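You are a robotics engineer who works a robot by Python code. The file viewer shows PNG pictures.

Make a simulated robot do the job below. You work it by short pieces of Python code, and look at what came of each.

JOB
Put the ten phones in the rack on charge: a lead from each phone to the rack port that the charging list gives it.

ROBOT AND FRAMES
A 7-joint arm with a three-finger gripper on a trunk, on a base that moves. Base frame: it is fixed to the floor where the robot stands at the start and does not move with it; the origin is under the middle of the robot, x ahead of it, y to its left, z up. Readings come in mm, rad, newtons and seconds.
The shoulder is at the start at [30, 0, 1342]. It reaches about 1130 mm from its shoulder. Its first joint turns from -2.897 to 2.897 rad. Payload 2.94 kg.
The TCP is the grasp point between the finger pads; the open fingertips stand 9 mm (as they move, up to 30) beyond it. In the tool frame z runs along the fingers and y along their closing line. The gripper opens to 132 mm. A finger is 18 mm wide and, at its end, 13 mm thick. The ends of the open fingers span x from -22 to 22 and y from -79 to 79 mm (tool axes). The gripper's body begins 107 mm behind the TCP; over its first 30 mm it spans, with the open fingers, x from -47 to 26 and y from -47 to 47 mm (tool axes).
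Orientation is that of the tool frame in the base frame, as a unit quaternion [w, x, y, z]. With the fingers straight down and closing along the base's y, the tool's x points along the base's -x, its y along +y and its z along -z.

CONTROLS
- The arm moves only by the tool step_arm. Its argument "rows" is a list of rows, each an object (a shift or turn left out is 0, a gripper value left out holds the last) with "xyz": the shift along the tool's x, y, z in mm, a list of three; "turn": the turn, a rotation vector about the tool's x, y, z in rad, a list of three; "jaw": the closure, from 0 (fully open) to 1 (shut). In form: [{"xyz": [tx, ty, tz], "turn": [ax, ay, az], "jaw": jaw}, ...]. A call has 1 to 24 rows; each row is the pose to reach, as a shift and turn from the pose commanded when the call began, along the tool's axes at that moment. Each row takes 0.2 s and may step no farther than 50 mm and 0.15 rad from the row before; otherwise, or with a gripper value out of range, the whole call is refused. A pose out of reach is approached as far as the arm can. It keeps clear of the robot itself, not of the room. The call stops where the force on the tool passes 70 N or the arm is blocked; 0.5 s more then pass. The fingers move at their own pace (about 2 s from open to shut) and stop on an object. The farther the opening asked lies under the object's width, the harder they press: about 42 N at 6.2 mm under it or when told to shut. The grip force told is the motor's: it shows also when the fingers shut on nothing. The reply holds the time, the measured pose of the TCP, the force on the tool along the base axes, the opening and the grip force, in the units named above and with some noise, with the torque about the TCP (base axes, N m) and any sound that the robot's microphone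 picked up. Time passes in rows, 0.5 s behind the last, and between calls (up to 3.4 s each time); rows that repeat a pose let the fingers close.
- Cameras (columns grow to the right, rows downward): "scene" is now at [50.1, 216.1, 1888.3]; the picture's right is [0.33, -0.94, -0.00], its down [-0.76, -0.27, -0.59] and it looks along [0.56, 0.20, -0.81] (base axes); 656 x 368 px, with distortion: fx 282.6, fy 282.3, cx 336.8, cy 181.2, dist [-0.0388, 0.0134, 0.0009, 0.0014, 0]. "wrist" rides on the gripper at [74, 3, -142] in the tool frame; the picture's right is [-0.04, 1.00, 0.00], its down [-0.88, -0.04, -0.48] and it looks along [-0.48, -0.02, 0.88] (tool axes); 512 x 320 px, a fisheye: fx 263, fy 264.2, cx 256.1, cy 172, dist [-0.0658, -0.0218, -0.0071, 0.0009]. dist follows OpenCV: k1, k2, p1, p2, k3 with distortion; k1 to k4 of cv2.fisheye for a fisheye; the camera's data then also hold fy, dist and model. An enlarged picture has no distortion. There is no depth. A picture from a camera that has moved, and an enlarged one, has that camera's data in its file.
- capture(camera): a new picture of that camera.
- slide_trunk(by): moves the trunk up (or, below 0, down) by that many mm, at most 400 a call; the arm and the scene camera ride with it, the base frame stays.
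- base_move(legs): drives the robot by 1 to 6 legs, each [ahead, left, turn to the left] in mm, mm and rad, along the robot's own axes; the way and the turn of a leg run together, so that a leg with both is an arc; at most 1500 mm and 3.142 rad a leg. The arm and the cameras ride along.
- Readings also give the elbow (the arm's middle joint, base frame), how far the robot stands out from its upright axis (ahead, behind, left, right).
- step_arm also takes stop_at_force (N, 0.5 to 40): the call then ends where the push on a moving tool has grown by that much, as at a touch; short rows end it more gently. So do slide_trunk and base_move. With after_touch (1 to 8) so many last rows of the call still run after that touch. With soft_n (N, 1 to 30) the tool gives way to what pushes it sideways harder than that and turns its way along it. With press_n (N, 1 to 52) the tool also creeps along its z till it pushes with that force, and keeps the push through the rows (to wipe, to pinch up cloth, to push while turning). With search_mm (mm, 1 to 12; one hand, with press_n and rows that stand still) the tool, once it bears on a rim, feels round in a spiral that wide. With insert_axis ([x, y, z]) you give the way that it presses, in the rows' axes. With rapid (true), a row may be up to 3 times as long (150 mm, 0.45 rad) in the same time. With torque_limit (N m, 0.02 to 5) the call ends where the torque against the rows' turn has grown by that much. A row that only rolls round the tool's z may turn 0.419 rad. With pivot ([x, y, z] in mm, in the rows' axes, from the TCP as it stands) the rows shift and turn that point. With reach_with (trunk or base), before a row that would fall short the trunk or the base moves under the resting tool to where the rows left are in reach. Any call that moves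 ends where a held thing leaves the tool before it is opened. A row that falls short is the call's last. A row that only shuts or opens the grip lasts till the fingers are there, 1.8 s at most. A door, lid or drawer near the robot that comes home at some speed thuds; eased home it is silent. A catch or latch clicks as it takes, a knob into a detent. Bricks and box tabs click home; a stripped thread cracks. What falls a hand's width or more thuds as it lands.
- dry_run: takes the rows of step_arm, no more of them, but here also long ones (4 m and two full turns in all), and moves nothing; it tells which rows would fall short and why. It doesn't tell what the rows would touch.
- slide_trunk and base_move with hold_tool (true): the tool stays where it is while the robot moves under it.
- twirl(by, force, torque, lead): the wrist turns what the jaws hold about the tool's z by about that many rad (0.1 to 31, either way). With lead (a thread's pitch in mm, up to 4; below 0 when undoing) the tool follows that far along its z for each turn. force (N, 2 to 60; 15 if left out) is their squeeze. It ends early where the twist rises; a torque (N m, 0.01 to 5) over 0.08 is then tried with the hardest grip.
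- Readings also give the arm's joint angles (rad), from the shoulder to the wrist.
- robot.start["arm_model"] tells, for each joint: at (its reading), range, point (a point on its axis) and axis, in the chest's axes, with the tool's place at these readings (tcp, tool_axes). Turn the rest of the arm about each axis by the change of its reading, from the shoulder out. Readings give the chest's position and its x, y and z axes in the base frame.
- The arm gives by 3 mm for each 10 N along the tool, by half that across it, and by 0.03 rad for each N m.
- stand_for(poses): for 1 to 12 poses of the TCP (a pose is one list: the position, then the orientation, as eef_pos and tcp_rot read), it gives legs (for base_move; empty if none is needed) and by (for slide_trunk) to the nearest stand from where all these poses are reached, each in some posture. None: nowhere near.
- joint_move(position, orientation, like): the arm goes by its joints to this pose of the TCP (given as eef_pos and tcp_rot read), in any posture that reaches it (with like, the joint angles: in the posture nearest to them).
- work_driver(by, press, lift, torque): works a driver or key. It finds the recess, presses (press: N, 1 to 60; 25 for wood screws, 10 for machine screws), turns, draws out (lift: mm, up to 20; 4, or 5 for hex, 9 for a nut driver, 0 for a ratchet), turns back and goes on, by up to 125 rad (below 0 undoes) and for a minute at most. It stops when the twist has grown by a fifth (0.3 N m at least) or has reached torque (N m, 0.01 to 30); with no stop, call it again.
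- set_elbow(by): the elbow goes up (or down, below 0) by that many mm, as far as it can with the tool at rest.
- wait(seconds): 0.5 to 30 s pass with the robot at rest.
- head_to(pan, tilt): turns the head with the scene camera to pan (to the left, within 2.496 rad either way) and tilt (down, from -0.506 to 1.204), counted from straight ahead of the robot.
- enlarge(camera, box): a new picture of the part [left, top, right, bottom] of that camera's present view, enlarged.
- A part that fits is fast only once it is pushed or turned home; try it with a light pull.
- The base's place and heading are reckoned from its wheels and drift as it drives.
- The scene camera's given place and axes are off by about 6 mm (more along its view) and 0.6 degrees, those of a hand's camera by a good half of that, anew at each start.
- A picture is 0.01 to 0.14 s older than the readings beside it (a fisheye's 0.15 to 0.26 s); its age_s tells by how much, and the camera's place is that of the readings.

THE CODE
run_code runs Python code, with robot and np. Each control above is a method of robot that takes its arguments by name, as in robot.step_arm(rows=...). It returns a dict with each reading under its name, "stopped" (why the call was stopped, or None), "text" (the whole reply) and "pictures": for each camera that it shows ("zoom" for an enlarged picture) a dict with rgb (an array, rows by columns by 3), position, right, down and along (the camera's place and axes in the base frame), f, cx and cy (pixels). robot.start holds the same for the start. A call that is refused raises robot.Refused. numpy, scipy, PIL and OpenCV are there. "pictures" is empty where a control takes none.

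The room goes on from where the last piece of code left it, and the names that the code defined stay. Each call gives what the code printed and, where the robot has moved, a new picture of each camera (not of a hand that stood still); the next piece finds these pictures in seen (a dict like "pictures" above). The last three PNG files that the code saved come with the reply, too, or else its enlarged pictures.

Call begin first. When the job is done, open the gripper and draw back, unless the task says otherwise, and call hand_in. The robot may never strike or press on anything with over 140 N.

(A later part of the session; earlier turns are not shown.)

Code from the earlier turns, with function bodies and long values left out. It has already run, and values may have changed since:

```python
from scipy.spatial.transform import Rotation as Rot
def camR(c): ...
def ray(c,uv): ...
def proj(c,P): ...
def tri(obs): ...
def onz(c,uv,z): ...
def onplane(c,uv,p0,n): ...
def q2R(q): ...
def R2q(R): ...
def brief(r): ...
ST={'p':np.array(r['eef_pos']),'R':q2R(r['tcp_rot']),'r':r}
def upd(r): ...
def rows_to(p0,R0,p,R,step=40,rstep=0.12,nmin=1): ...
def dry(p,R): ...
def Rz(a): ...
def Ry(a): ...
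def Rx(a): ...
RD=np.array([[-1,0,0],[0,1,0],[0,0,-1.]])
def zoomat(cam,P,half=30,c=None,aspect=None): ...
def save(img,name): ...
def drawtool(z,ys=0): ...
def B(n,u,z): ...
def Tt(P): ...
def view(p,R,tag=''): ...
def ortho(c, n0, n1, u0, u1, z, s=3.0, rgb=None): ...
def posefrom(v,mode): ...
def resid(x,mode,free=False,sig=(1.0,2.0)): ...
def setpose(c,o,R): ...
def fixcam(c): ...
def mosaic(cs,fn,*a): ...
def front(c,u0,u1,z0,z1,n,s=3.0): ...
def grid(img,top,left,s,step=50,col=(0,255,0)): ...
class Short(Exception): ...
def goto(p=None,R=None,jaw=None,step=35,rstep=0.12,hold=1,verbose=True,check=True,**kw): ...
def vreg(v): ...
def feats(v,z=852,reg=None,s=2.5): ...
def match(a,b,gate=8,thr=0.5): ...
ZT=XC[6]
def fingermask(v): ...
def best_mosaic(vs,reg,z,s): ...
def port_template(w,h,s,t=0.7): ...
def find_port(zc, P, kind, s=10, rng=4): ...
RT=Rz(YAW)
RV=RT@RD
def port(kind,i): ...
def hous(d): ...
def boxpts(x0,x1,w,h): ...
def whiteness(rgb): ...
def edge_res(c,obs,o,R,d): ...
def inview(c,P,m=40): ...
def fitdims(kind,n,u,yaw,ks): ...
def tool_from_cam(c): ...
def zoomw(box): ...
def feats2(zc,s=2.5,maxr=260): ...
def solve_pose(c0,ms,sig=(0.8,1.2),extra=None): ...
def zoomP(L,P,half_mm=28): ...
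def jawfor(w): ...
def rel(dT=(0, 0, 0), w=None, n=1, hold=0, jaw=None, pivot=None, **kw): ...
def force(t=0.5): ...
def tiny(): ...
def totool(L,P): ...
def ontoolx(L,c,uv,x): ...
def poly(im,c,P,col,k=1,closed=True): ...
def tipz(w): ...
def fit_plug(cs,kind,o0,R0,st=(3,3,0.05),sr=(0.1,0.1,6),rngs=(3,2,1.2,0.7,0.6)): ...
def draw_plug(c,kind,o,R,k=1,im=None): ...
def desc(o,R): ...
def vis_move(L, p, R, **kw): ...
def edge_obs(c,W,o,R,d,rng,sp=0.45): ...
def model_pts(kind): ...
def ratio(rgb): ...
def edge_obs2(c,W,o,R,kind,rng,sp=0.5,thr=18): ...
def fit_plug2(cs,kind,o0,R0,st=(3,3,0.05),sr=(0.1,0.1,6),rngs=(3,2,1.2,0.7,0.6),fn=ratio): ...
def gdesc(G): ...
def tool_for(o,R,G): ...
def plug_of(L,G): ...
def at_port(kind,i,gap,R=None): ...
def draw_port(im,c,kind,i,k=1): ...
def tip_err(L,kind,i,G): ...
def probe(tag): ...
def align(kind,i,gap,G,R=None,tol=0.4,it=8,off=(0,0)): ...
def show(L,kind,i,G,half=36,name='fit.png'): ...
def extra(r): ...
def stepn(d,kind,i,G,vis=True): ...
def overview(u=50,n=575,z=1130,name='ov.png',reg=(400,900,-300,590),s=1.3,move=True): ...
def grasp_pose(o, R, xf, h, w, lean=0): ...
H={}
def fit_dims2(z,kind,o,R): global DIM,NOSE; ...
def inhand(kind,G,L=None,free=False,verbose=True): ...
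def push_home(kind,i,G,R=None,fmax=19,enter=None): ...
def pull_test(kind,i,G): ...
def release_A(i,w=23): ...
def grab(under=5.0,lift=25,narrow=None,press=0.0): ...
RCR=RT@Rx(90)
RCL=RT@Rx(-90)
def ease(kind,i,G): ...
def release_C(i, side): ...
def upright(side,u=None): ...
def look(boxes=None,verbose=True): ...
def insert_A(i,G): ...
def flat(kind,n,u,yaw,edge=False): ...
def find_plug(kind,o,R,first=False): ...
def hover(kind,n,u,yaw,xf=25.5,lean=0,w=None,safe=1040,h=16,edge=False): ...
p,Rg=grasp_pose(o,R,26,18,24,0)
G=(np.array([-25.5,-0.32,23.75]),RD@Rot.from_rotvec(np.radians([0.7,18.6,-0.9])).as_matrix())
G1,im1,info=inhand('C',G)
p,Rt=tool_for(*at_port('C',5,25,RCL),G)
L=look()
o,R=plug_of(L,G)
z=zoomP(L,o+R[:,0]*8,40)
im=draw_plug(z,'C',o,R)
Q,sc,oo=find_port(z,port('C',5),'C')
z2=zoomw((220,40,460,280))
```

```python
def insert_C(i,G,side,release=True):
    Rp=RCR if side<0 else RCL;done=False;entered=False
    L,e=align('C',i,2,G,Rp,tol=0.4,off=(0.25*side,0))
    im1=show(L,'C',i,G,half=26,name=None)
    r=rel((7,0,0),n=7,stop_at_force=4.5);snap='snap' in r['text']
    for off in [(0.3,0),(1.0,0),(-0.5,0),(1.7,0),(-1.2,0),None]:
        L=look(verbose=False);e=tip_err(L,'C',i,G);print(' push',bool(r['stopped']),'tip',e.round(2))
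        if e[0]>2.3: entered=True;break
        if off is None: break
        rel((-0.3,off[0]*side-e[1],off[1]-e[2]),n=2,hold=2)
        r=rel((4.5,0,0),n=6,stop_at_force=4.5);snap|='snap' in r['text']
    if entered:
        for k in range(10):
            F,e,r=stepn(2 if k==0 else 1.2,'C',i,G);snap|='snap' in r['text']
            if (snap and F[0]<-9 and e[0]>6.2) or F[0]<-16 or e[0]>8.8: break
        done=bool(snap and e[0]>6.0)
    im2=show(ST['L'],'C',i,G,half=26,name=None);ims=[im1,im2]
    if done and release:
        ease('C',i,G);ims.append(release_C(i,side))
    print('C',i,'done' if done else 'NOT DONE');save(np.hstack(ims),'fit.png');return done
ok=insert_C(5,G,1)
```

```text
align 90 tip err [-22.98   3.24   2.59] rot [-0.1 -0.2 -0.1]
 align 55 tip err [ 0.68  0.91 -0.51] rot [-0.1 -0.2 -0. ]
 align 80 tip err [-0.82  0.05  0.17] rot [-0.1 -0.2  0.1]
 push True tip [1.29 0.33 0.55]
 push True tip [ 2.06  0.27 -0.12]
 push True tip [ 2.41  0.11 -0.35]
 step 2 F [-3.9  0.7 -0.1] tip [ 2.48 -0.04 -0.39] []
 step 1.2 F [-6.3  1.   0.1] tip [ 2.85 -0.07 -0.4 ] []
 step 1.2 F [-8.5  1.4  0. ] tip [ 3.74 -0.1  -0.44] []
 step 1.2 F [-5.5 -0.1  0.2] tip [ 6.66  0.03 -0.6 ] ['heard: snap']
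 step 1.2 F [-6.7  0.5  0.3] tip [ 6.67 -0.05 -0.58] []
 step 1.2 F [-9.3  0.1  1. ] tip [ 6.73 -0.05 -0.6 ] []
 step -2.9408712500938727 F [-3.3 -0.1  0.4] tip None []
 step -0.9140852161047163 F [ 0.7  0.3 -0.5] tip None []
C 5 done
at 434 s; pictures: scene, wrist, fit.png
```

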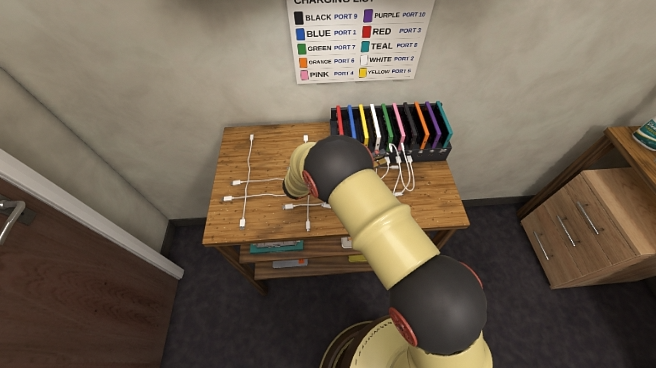

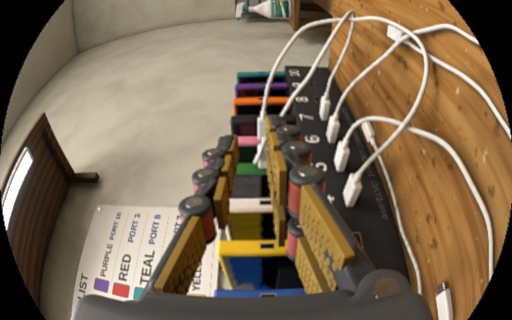

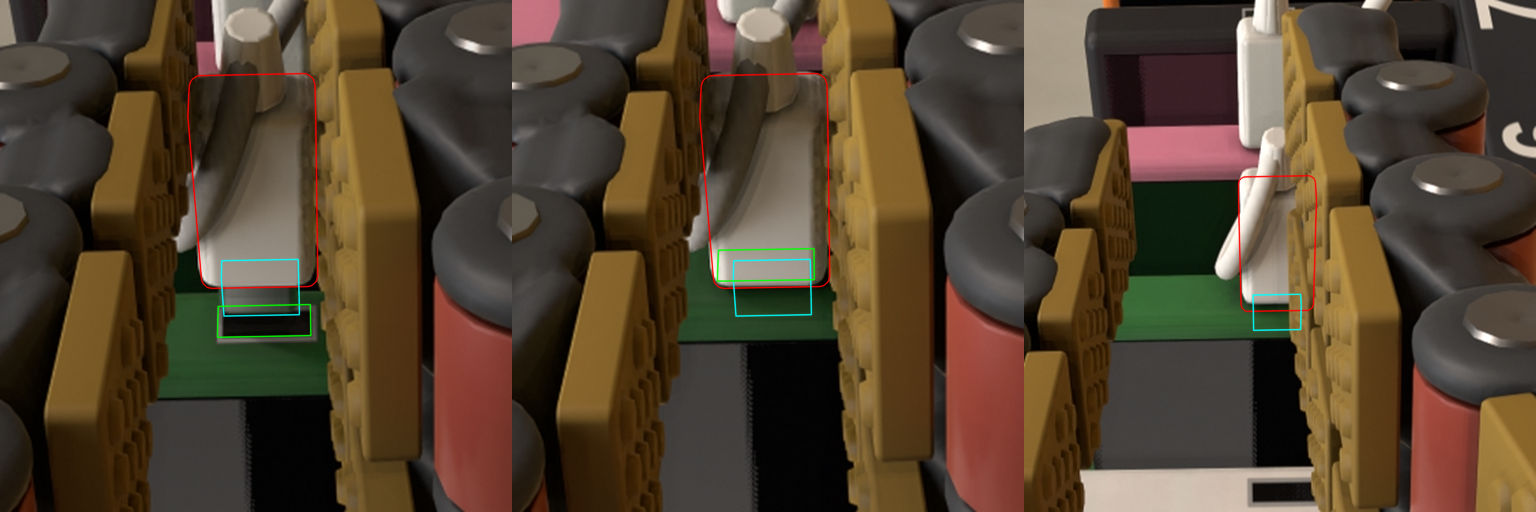

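```python
upright(1)
goto(B(660,-65,1065),RT@Ry(18)@RD,jaw=0.0,hold=4,verbose=False)
L=look()
z=zoomP(L,B(675,-67,964),50);im=z['rgb'].copy()
for i in (5,6): draw_plug(z,'C',B(*port('C',i)),RCR,im=im)
z2=zoomw((130,30,380,280))
save(np.hstack([im,z2['rgb']]),'fit.png')
```

```text
loc 318 / 328 corr [ 1.5 -0.  -1.3 -0.9  0.4 -1.4] tcp [ 658.57  -66.93 1061.71] reading-vis [-1.7  2.9 -0.2]
at 441 s; pictures: scene, wrist, fit.png
```

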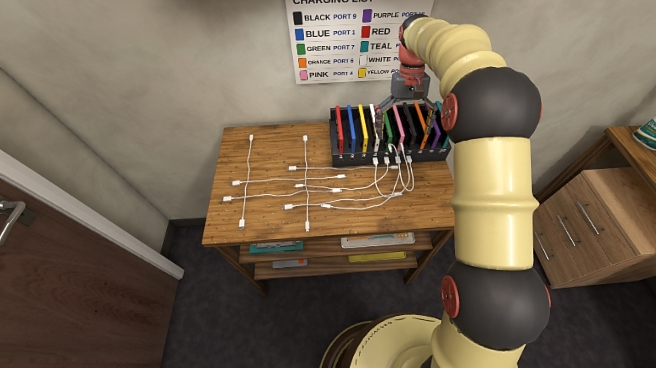

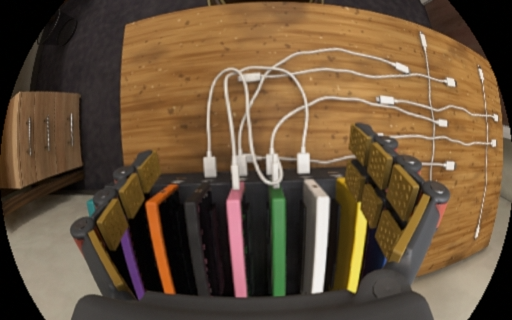

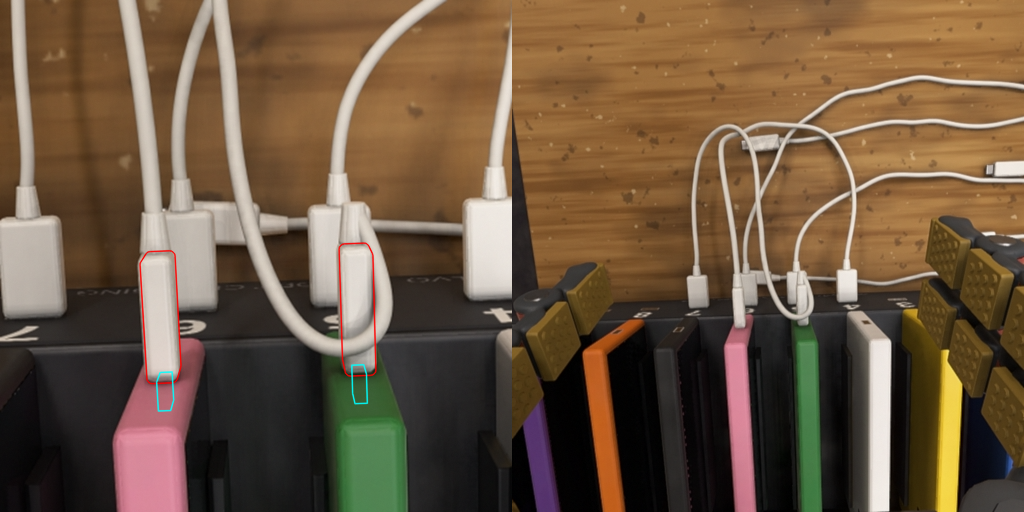

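```python
goto(B(600,-20,1060),RV,jaw=jawfor(24),verbose=False)
im=hover('C',597.5,123,-90,xf=26.5,lean=6,h=16)
save(im,'fit.png')
```

```text
plug pos [598.13 123.8  854.78] yaw -90.7 pitch 0.0 roll 0.0 136 / 145 loc 85
at 448 s; pictures: scene, wrist, fit.png
```

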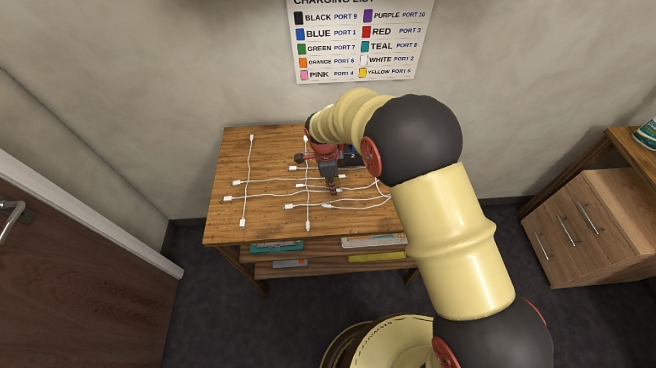

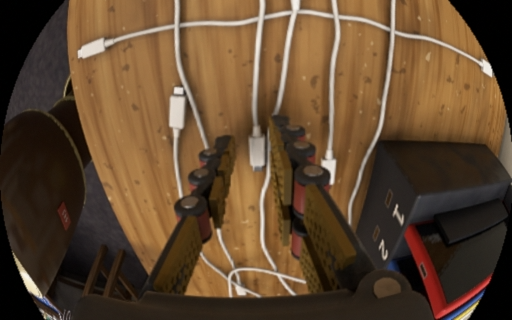

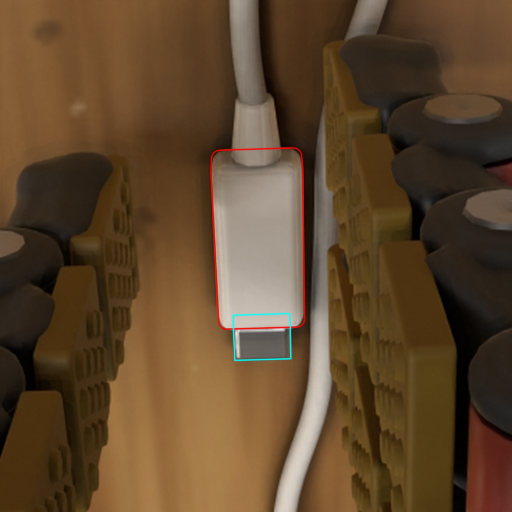

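```python
kind,o,R,xf,lean,w,L=[H[k] for k in('kind','o','R','xf','lean','w','L')]
p,Rg=grasp_pose(o,R,xf,9,w,lean);vis_move(L,p,Rg,n=3,hold=2,jaw=jawfor(17))
L,z,o,R,info=find_plug(kind,o,R)
p,Rg=grasp_pose(o,R,xf,7,17,lean);vis_move(L,p,Rg,n=2,hold=2)
L,z,o,R,info=find_plug(kind,o,R);print(Tt(p-L['p']))
r=rel((0,0,-10),n=10,stop_at_force=2.5);print(r['stopped'])
L,z,o,R,info=find_plug(kind,o,R)
print('tips over table',min((L['p']+L['R']@[x,0,tipz(17)])[2] for x in(-20,20))-ZT)
H.update(o=o,R=R,L=L,info=info,w=17)
save(zoomP(L,o-R[:,0]*18,42)['rgb'],'fit.png')
```

```text
plug pos [598.16 123.8  854.78] yaw -90.7 pitch 0.0 roll 0.0 134 / 144 loc 93
 plug pos [598.14 123.85 854.78] yaw -90.6 pitch 0.0 roll 0.0 133 / 145 loc 92
[-0.633  0.137 -1.092]
stopped in row 8: the force on the tool changed by as much as was asked; the commanded pose now lies on the row's line, as far along as the tool got
 plug pos [598.17 123.83 854.78] yaw -90.6 pitch 0.0 roll 0.0 128 / 141 loc 89
tips over table 2.716892202883969
at 452 s; pictures: scene, wrist, fit.png
```

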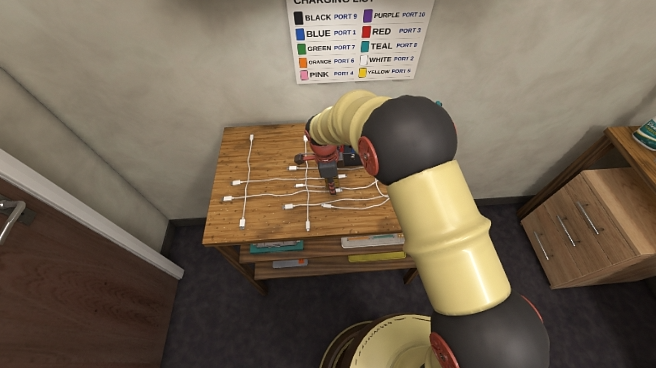

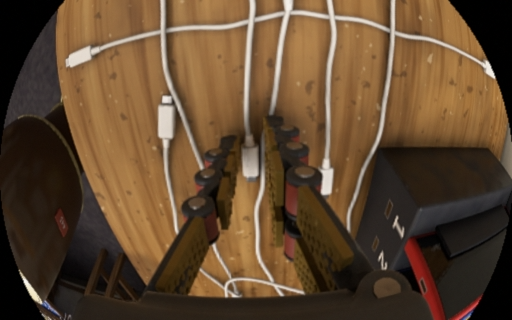

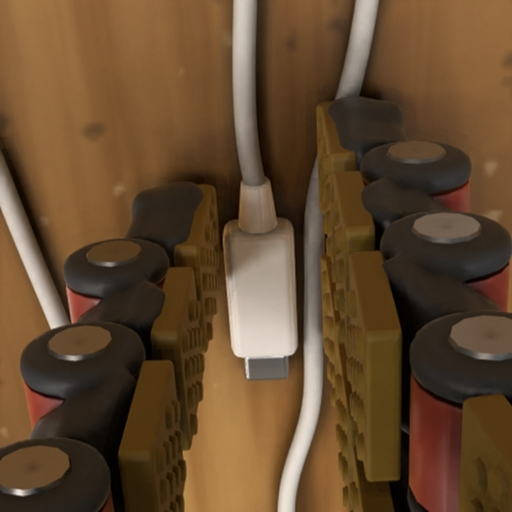

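```python
r=rel((0,0,-0.5),hold=2);print(r['mean force'])
r=rel((0,0,0.8),jaw=jawfor(48),hold=3);print(r['mean force'],r['gripper_width'])
r=rel((0,0,10),n=2,hold=1)
r=rel(jaw=jawfor(18),hold=3)
L,z,o,R,info=find_plug(kind,o,R);H.update(o=o,R=R,L=L,info=info,w=18)
save(zoomP(L,o-R[:,0]*18,42)['rgb'],'fit.png')
```

```text
[0.03, -0.81, 1.82]
[-0.55, 0.08, 1.71] 48.0
 plug pos [598.18 123.73 854.78] yaw -90.6 pitch 0.0 roll 0.0 137 / 147 loc 71
at 457 s; pictures: scene, wrist, fit.png
```

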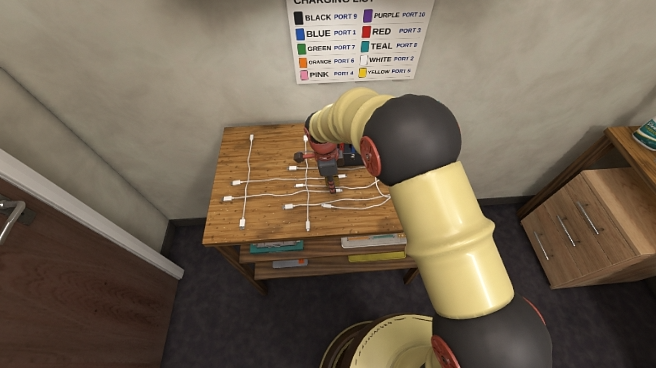

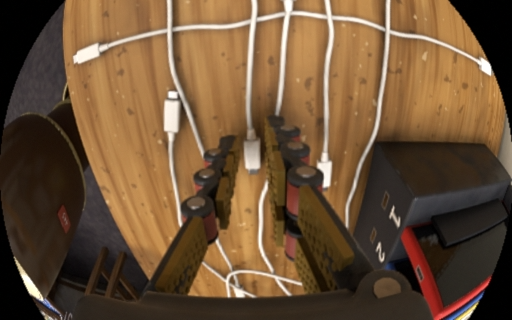

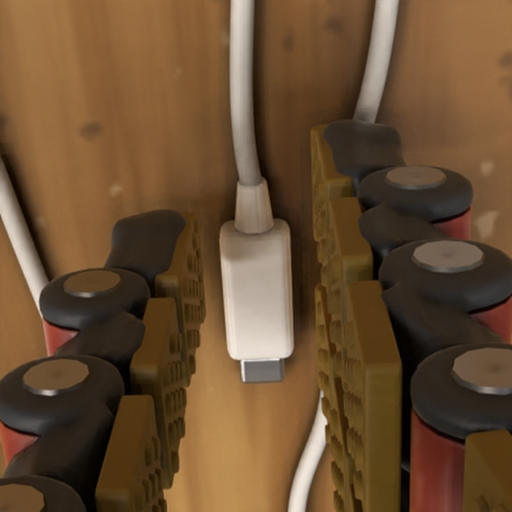

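```python
def tips_h(L,w): return min((L['p']+L['R']@[x,0,tipz(w)])[2] for x in(-20,20))-ZT
for k in range(3):
    p,Rg=grasp_pose(o,R,xf,8,18,lean);vis_move(L,p,Rg,n=2,hold=2)
    r=rel((0,0,-11),n=11,stop_at_force=2.5)
    L=look(verbose=False);h=tips_h(L,18);print('tips',h)
    if h<1.2: break
    r=rel((0,0,-0.5),hold=2)
    r=rel((0,0,0.8),jaw=jawfor(52),hold=3)
    r=rel((0,0,10),n=2,hold=1);r=rel(jaw=jawfor(18),hold=3)
    L,z,o,R,info=find_plug(kind,o,R)
r=rel((0,0,8),n=2,hold=2)
L,z,o,R,info=find_plug(kind,o,R);H.update(o=o,R=R,L=L,info=info,w=18)
save(zoomP(L,o-R[:,0]*18,48)['rgb'],'fit.png')
```

```text
tips 2.852907565589362
 plug pos [598.2  123.75 854.78] yaw -90.6 pitch 0.0 roll 0.0 136 / 146 loc 91
tips 3.0787241688831273
 plug pos [598.07 123.78 854.77] yaw -90.6 pitch 0.0 roll 0.0 128 / 145 loc 78
tips -0.00728639728458802
 plug pos [598.08 123.79 854.77] yaw -90.6 pitch 0.0 roll 0.0 132 / 144 loc 70
at 478 s; pictures: scene, wrist, fit.png
```

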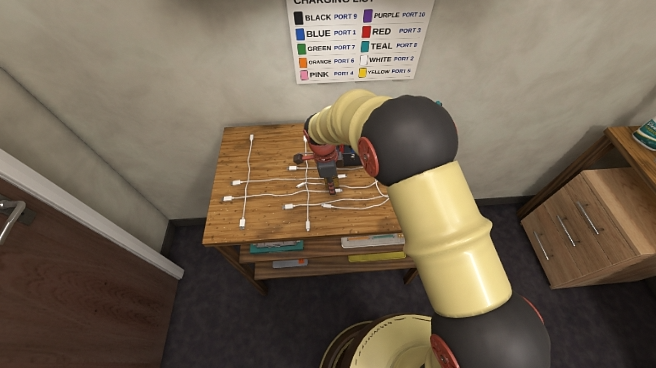

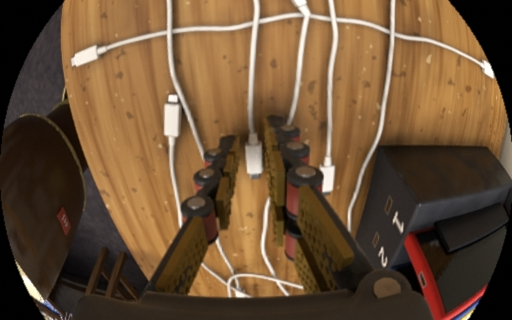

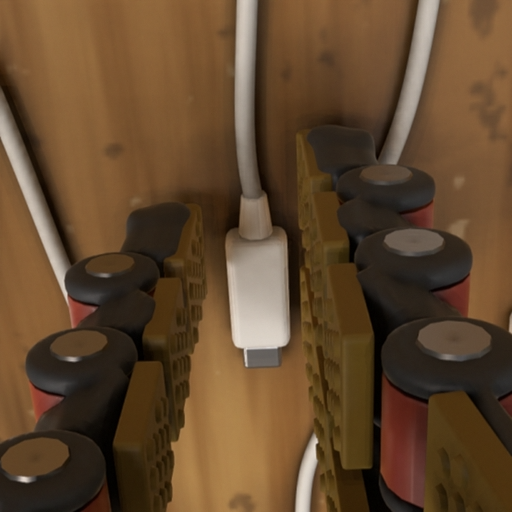

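```python
G,im=grab(lift=25,press=0.5);save(im,'fit.png')
R90=RT@Rz(-90)@RD
goto(B(585,230,1010),R90,step=20,verbose=False)
r=upd(robot.slide_trunk(by=250));brief(r)
goto(B(490,140,1260),R90,step=12,verbose=False);robot.wait(seconds=2)
G1,im1,info=inhand('C',G)
zs=zoomat('scene',B(500,170,1000),half=60);save(zs['rgb'],'s.png')
```

```text
plug pos [598.15 123.7  854.77] yaw -90.7 pitch 0.1 roll 0.0 126 / 142 loc 100
 closed w 12.0 gf 25.5 F [0.04, 0.12, 0.98] tips over table -0.06 G [-25.24  -0.19  27.91] rot [ 0.   6.1 -0.4] 96 / 141
 lifted w 12.0 gf 25.6 []
 inhand G [-25.21  -0.23  27.9 ] rot [ 0.   5.9 -0.6] 94 / 139
t 490.6 p [ 515.1  361.5 1261.8] q [ 0.002  0.62   0.785 -0.001] F [0.4, 0.1, -0.4] T [0.0, 0.04, 0.01] w 12.0 gf 25.3 stop None
 inhand G [-25.31  -0.3   27.95] rot [ 0.1  6.1 -0.7] 87 / 127
at 498 s; pictures: scene, wrist, fit.png, s.png
```

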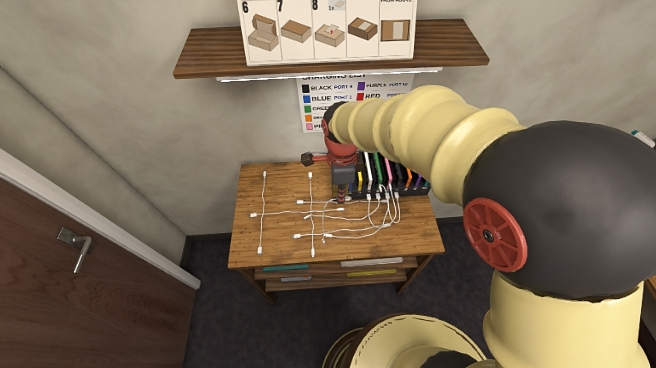

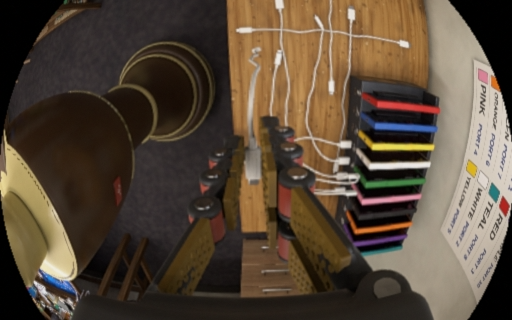

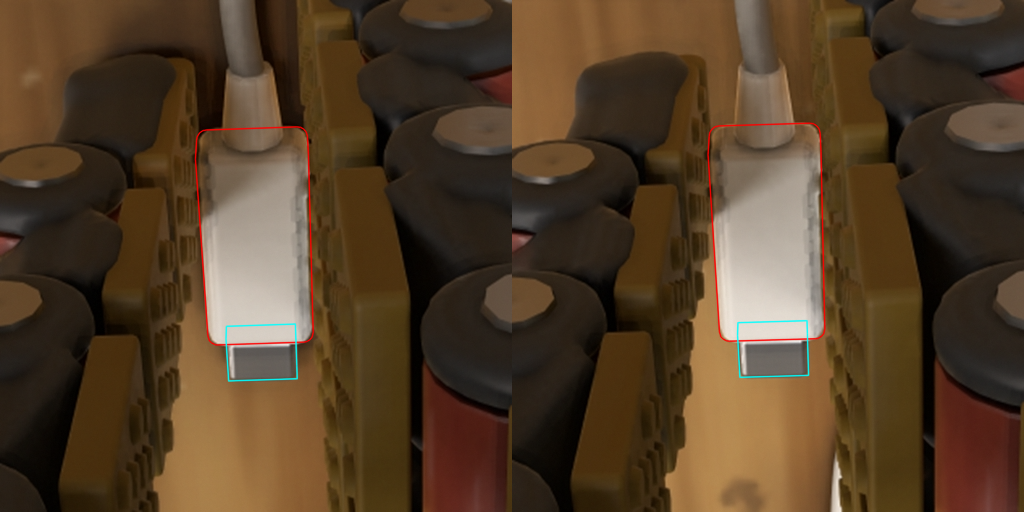

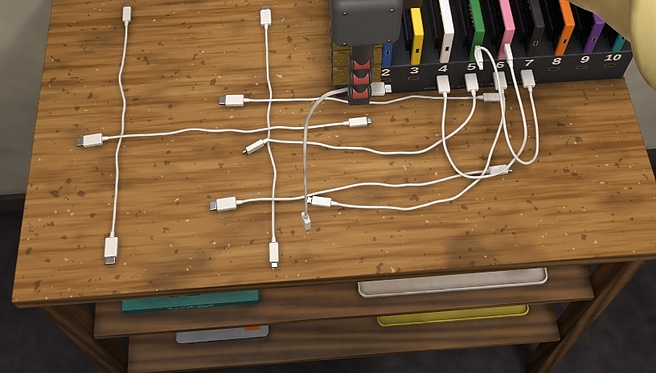

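```python
def lay(n,u0,R=None,drop=250):
    R=R90 if R is None else R
    for du,z in [(-50,1210),(-170,1170),(-250,1110)]:
        goto(B(n,u0+du,z),R,step=12,hold=0,verbose=False)
    goto(B(n,u0-270,1085),R,step=12,hold=0,verbose=False)
    upd(robot.slide_trunk(by=-75))
    goto(B(n+50,u0-290,1000),R,step=12,hold=0,verbose=False)
    r=upd(robot.slide_trunk(by=1122-ST['r']['chest position'][2],hold_tool=True));print(r['chest position'],extra(r))
lay(490,140)
zs=zoomat('scene',B(560,50,860),half=60);save(zs['rgb'],'fit.png')
```

```text
[5.2, 1.2, 1131.7] []
at 515 s; pictures: scene, wrist, fit.png
```

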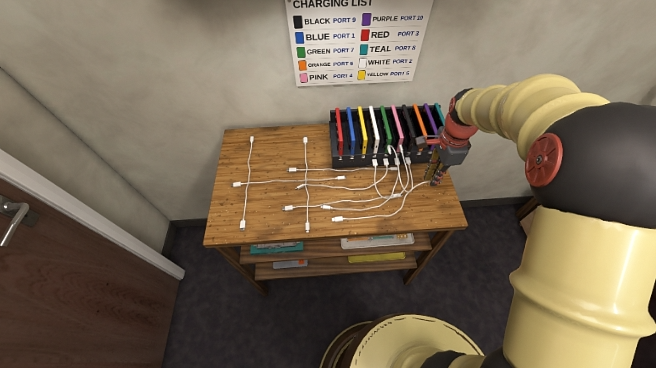

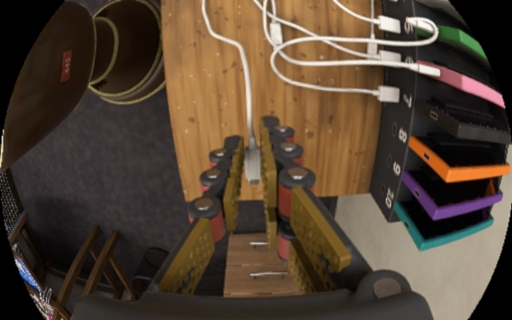

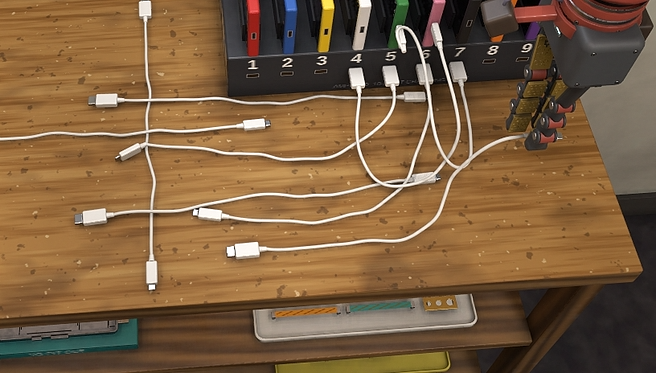

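```python
def to_side(i,G,side):
    Rp=RCR if side<0 else RCL;u=port('C',i)[1]
    p,Rt=tool_for(B(580,u+12*side,1005),RT@Rx(-20*side),G);goto(p,Rt,step=20,rstep=0.1,verbose=False)
    G1,im1,info=inhand('C',G)
    p,Rt=tool_for(*at_port('C',i,70,Rp),G);goto(p+B(0,10*side,22),Rt,step=20,rstep=0.1,verbose=False)
    p,Rt=tool_for(*at_port('C',i,16,Rp),G);goto(p+B(0,3*side,0),Rt,step=12,verbose=False)
    L=look(verbose=False);print(ST['r']['joint angles'],tip_err(L,'C',i,G))
    o,R=plug_of(L,G);z=zoomP(L,o+R[:,0]*6,34);im=draw_port(draw_plug(z,'C',o,R),z,'C',i)
    Q,sc,oo=find_port(z,port('C',i),'C');print(' port seen at',Q-port('C',i) if Q is not None else None,round(sc,2))
    return G1,np.hstack([im1,im])
G1,im=to_side(7,G,-1);save(im,'fit.png')
```

```text
inhand G [-25.34  -0.48  27.81] rot [ 0.   5.4 -1.3] 87 / 141
[0.377, 0.927, 0.559, 0.909, 1.183, 1.906, -0.908] [-15.838  -4.676   1.272]
 port seen at [ 0.   -0.2   0.05] 0.98
at 525 s; pictures: scene, wrist, fit.png
```

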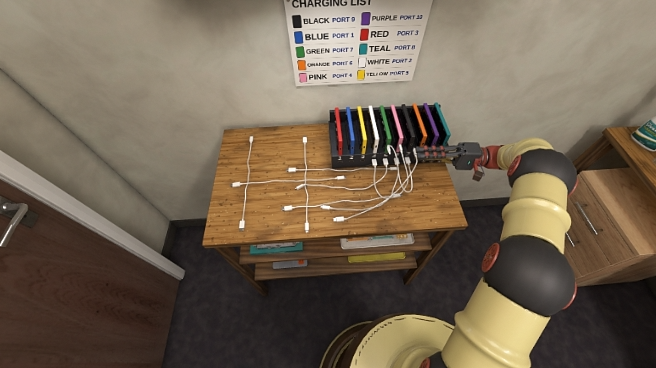

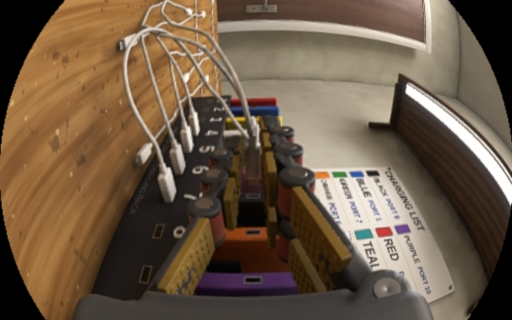

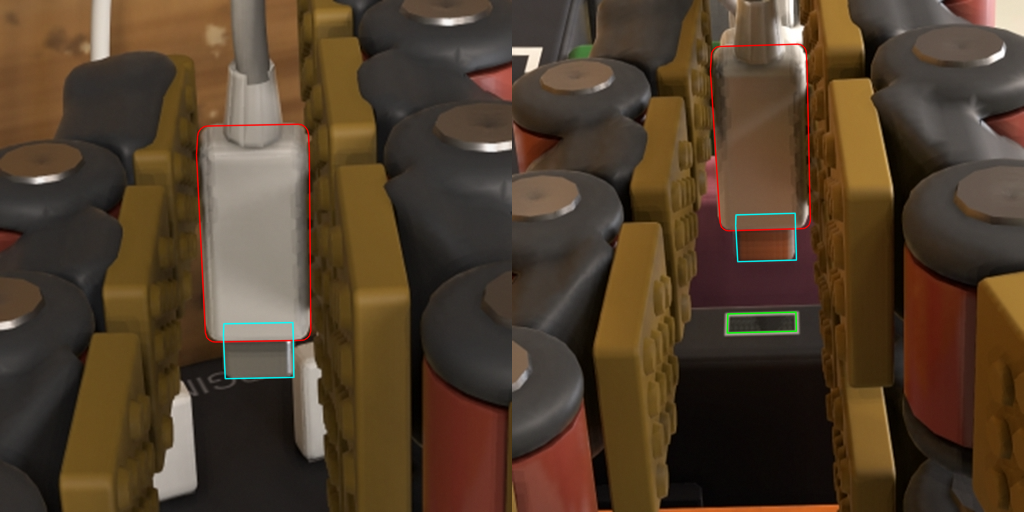

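```python
ok=insert_C(7,G,-1)
if ok:
    upright(-1);im=overview(u=20,z=1120)
```

```text
align 170 tip err [-13.83  -4.4    1.25] rot [-0.  -0.1 -0.3]
 align 123 tip err [ 0.76  0.66 -0.27] rot [-0.1 -0.1 -0.3]
 align 157 tip err [ 0.99  0.45 -0.58] rot [-0.1 -0.  -0.2]
 align 141 tip err [0.09 0.39 0.26] rot [-0.1 -0.1 -0.3]
 push True tip [ 1.98 -0.55  0.13]
 push True tip [ 2.68 -0.59  0.68]
 step 2 F [-3.   0.2 -1.4] tip [ 2.89 -0.87  1.03] []
 step 1.2 F [-6.3  0.1 -1.7] tip [ 3.03 -1.22  1.02] []
 step 1.2 F [-6.7 -0.  -1.6] tip [ 4.75 -0.86  1.05] []
 step 1.2 F [-6.3  0.2 -1.8] tip [ 6.2  -0.7   1.34] ['heard: snap']
 step 1.2 F [-6.9  0.4 -1.3] tip [ 6.6  -1.27  1.51] []
 step 1.2 F [-9.   1.  -1.3] tip [ 6.72 -1.3   1.37] []
 step -2.669449130328545 F [-3.3  1.  -1.8] tip None []
 step -0.9035933714123574 F [ 0.3  0.2 -1.4] tip None []
C 7 done
at 551 s; pictures: scene, wrist, fit.png, ov.png
```

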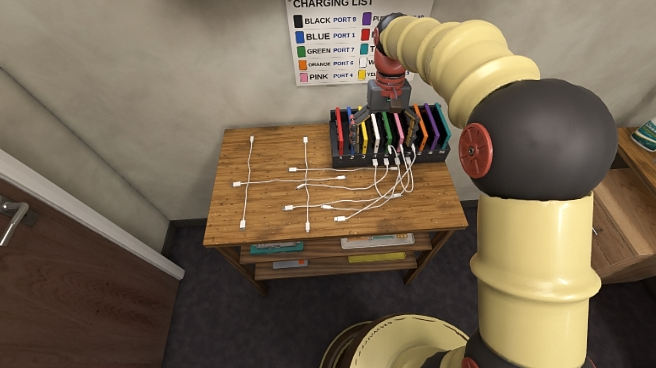

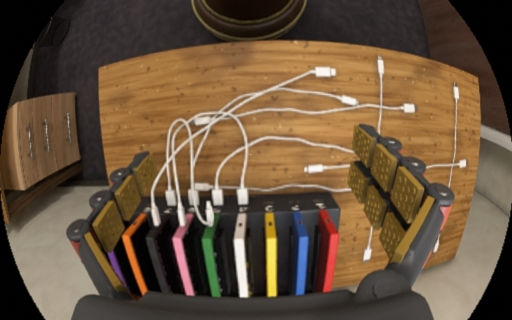

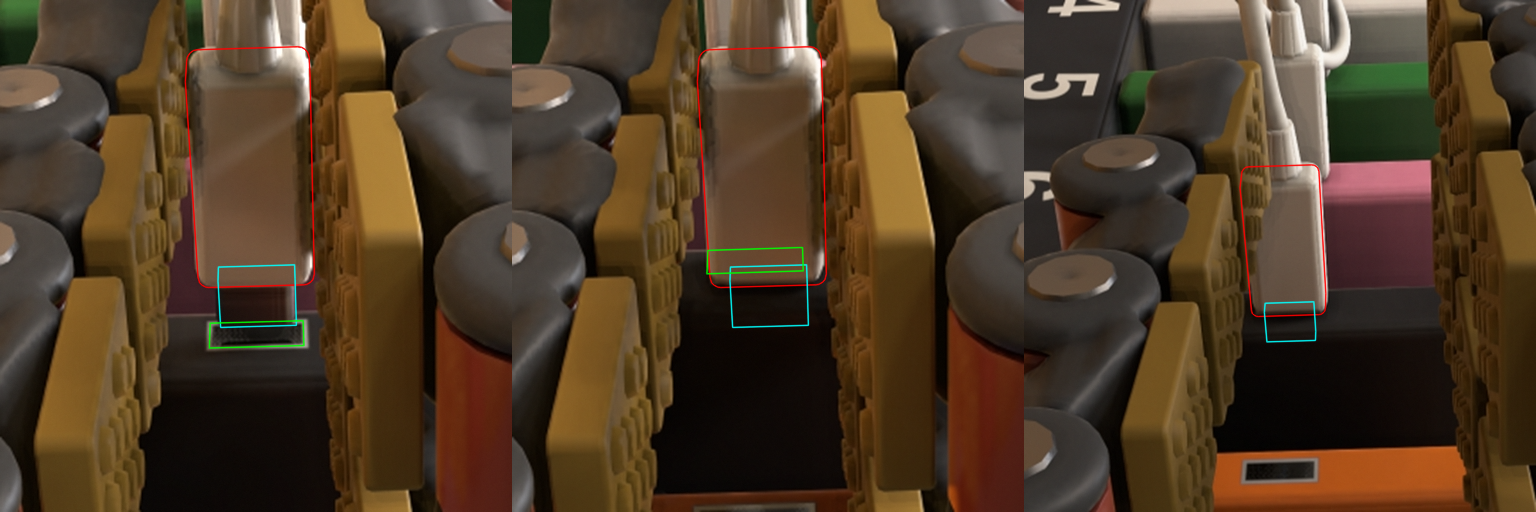

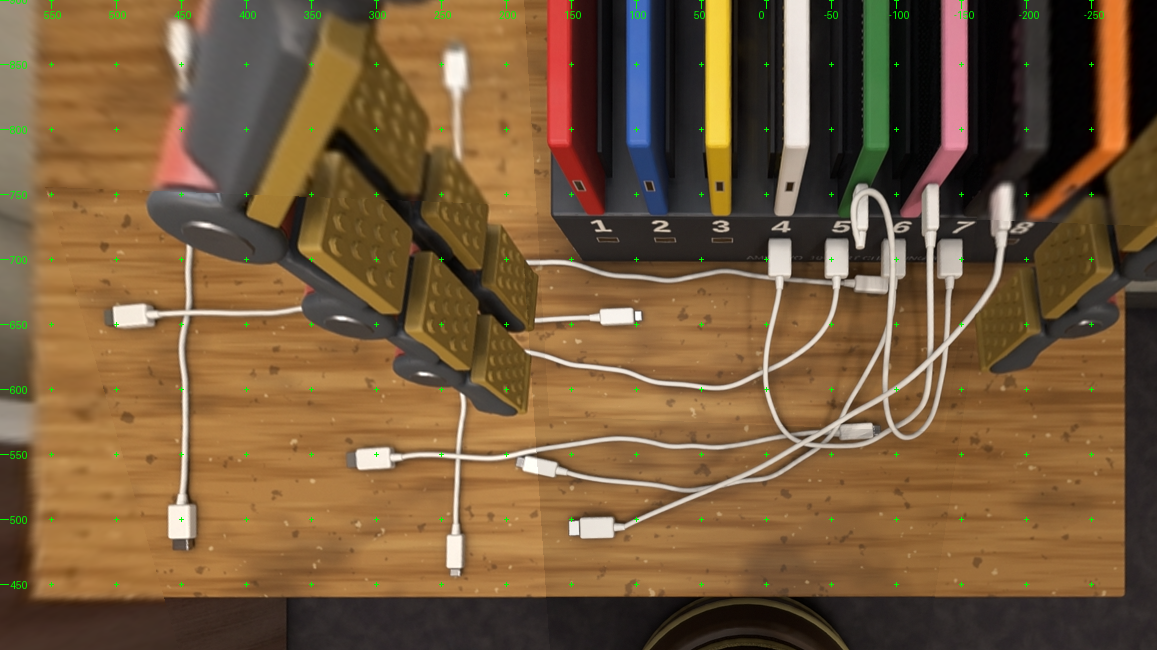

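```python
goto(B(560,60,1080),RT@Rz(45)@RD,verbose=False)
im=hover('A',494,143.5,90)
G,im=grab(narrow=4,lift=20);save(im,'fit.png')
goto(B(540,70,990),RT@Rz(45)@RD,step=20,rstep=0.1,verbose=False)
goto(B(590,-20,1090),RV,step=20,rstep=0.1,verbose=False)
goto(B(600,-130,1120),RV,step=20,verbose=False)
goto(B(605,-215,1070),RV,step=20,verbose=False)
goto(B(615,-215,945),RV,step=20,hold=3)
```

```text
plug pos [493.92 142.02 855.28] yaw 91.2 pitch 0.0 roll -0.0 171 / 179 loc 110
 plug pos [493.89 142.06 855.27] yaw 91.3 pitch 0.0 roll -0.0 165 / 175 loc 104
 plug pos [493.87 142.1  855.27] yaw 91.3 pitch 0.0 roll -0.0 166 / 175 loc 103
 closed w 16.0 gf 26.2 F [-0.14, 0.21, 0.28] tips over table 0.26 G [-25.28  -0.18  23.55] rot [ 0.1  0.4 -0.3] 127 / 169
 lifted w 16.0 gf 25.9 []
 inhand G [-25.27  -0.23  23.59] rot [ 0.1  0.5 -0.4] 118 / 163
goto err [-0.8 -1.3  1.5] rot [ 0.1 -0.5 -0.4] F [ 0.   0.5 -0.3] w 16.0 gf 25.3 stop None
at 574 s; pictures: scene, wrist, fit.png
```

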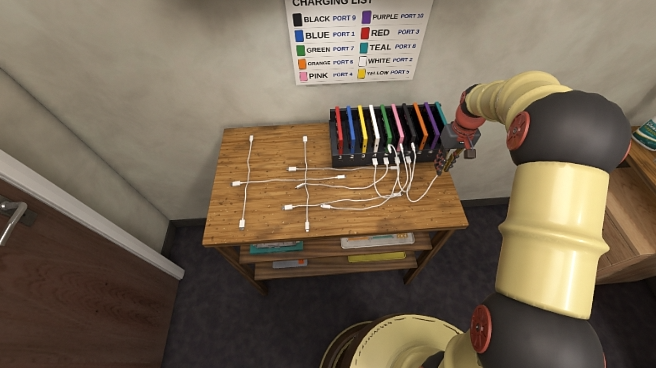

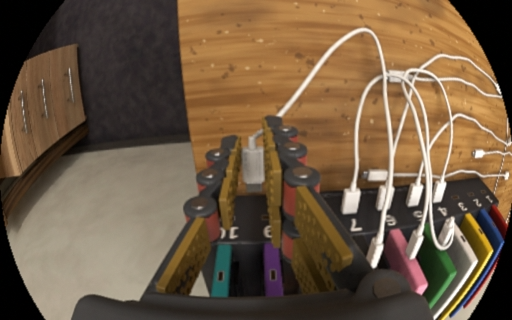

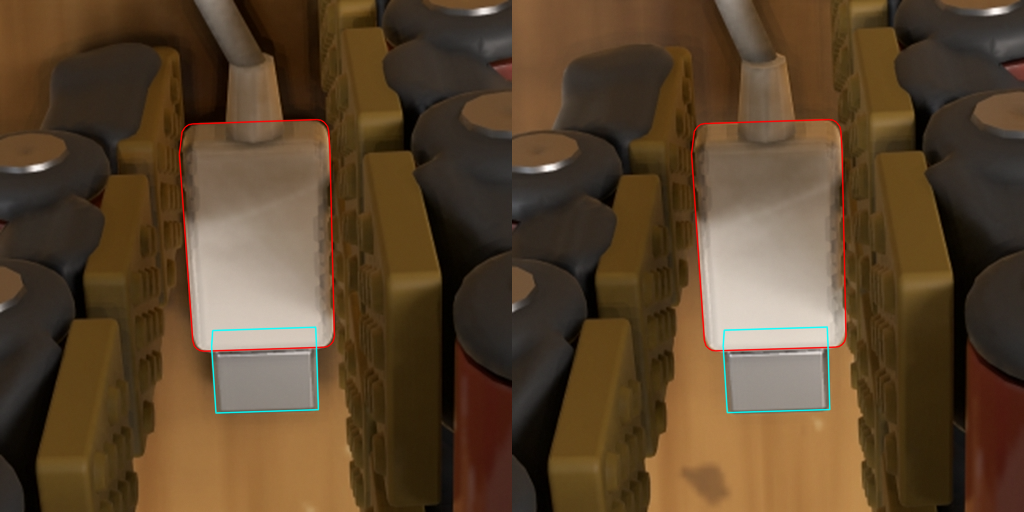

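```python
ok=insert_A(9,G)
if ok:
    im=overview(u=130,z=1120)
```

```text
inhand G [-25.34  -0.26  23.52] rot [ 0.2  0.  -0.5] 126 / 171
 align 85 tip err [-11.84  -1.25   6.59] rot [-0.1  0.  -0.1]
 align 79 tip err [ 1.06 -0.32 -2.65] rot [-0.2  0.  -0.1]
 align 87 tip err [-0.6  -0.93  1.16] rot [-0.2 -0.  -0.1]
 align 91 tip err [-0.16 -0.47  0.11] rot [-0.2 -0.  -0.1]
 first push True tip [ 3.77 -0.06 -0.38] []
 step 2.5 F [-5.4  1.3  2.8] tip [ 3.81 -0.04 -0.41] []
 step 1.3 F [-8.9  2.2  4.3] tip [ 4.58 -0.16 -0.9 ] []
 step 1.3 F [-10.5   2.6   4.8] tip [ 5.11 -0.16 -0.99] []
 step 1.3 F [-7.5  1.3  1.6] tip [ 8.49 -0.11 -1.07] ['heard: snap']
 step 1.3 F [-8.2  0.5  1.9] tip [ 8.96 -0.11 -1.18] []
 step 1.3 F [-8.8 -0.3  2.3] tip [ 9.27 -0.07 -1.16] []
 step 1.3 F [-13.3  -0.2   3.3] tip [ 9.33 -0.06 -1.11] []
 step -4.43004127280939 F [-3.1  1.4  0.4] tip None []
 step -1.0 F [-0.9 -0.3 -0.7] tip None []
 step -1.0 F [ 4.3 -1.6 -2.7] tip None []
 pull [ 4.3 -1.6 -2.7] tip [ 9.28 -0.04 -1.  ]
A 9 done
at 598 s; pictures: scene, wrist, fit.png, ov.png
```

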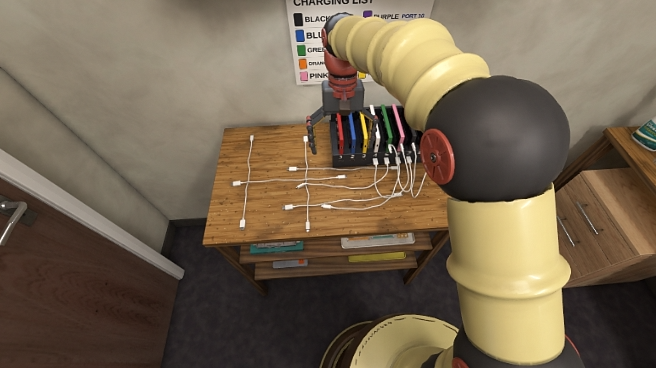

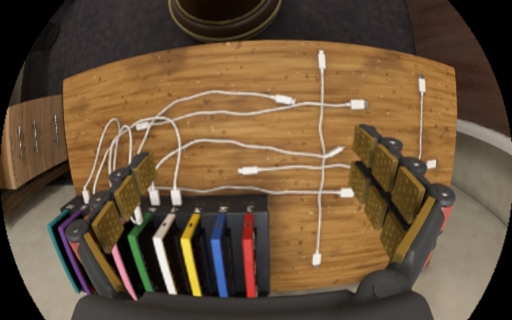

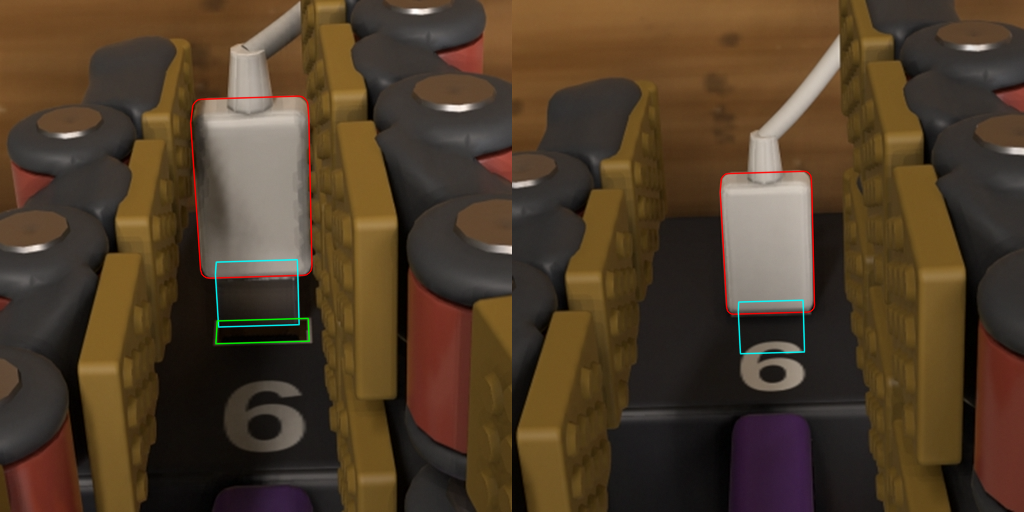

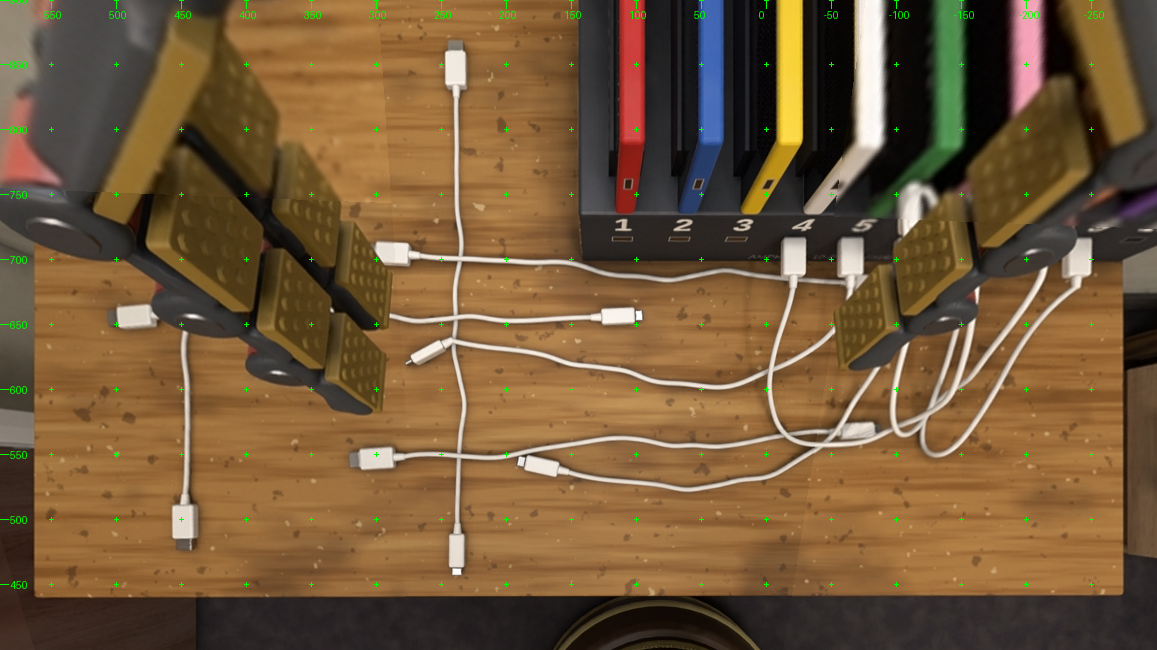

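```python
goto(B(550,220,1080),RT@Rz(45)@RD,verbose=False)
im=hover('A',547,313,90)
G,im=grab(narrow=4,lift=25);save(im,'fit.png')
RP90=RT@Rz(90)@RD
goto(B(570,430,925),RP90,step=12,verbose=False)
goto(B(575,400,1010),RP90,step=15,verbose=False)
zs=zoomat('scene',B(560,50,860),half=60);save(zs['rgb'],'s.png')
```

```text
plug pos [546.41 311.56 855.28] yaw 93.3 pitch 0.0 roll 0.0 163 / 177 loc 159
 plug pos [546.46 311.42 855.26] yaw 93.4 pitch 0.0 roll 0.0 151 / 174 loc 139
 plug pos [546.39 311.6  855.25] yaw 93.4 pitch 0.1 roll 0.0 161 / 174 loc 140
 plug pos [546.4  311.59 855.24] yaw 93.4 pitch 0.1 roll 0.0 154 / 175 loc 131
 closed w 15.7 gf 26.5 F [-0.06, 0.01, -0.04] tips over table 0.47 G [-25.4   -0.29  23.96] rot [-0.   1.2 -0.4] 130 / 174
 lifted w 15.7 gf 25.4 []
 inhand G [-25.45  -0.27  24.18] rot [-0.   2.  -0.5] 138 / 172
at 618 s; pictures: scene, wrist, fit.png, s.png
```

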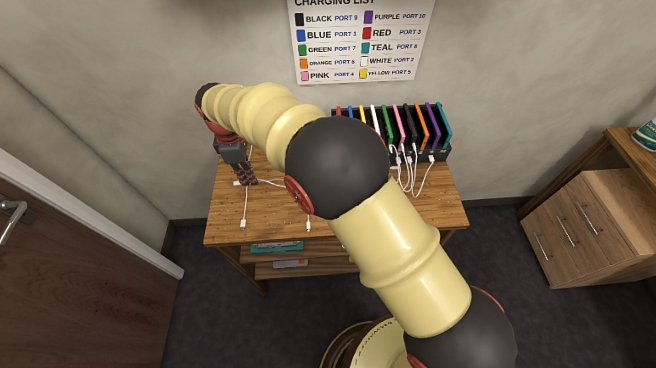

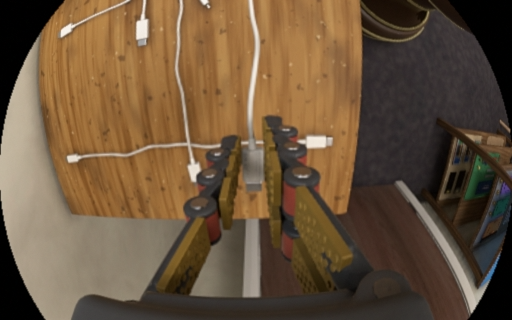

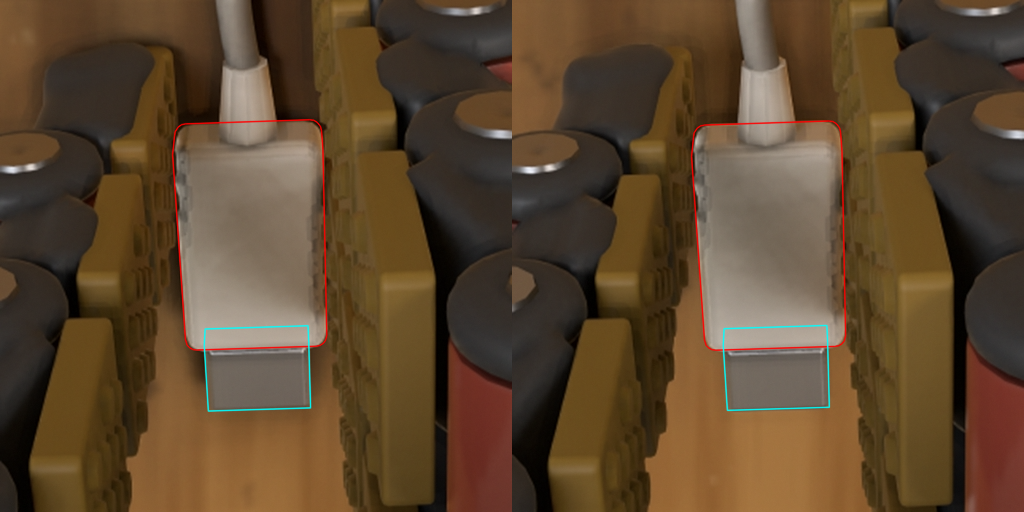

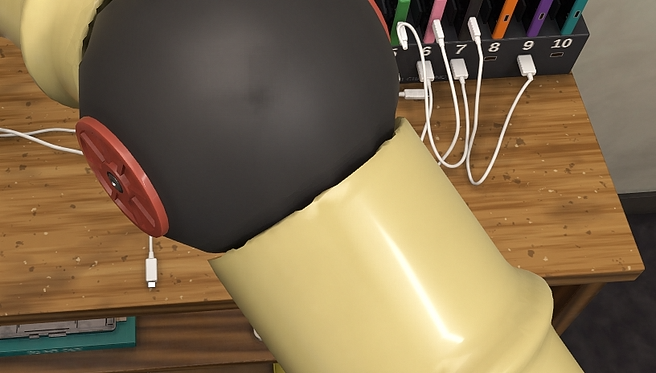

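```python
goto(B(575,300,1010),RP90,step=15,verbose=False)
r=upd(robot.slide_trunk(by=130))
goto(B(575,180,1140),RP90,step=15,verbose=False)
r=upd(robot.slide_trunk(by=125))
zs=zoomat('scene',B(560,150,900),half=60);save(zs['rgb'],'s.png')
goto(B(545,260,1265),RV,step=15,rstep=0.09,verbose=False)
goto(B(525,345,1262),R90,step=15,rstep=0.09,verbose=False);robot.wait(seconds=2)
lay(525,345)
G,im1,info=inhand('A',G)
```

```text
[4.8, 2.1, 1129.7] []
 inhand G [-25.57  -0.29  24.24] rot [ 0.   2.2 -0.7] 95 / 159
at 656 s; pictures: scene, wrist, s.png
```

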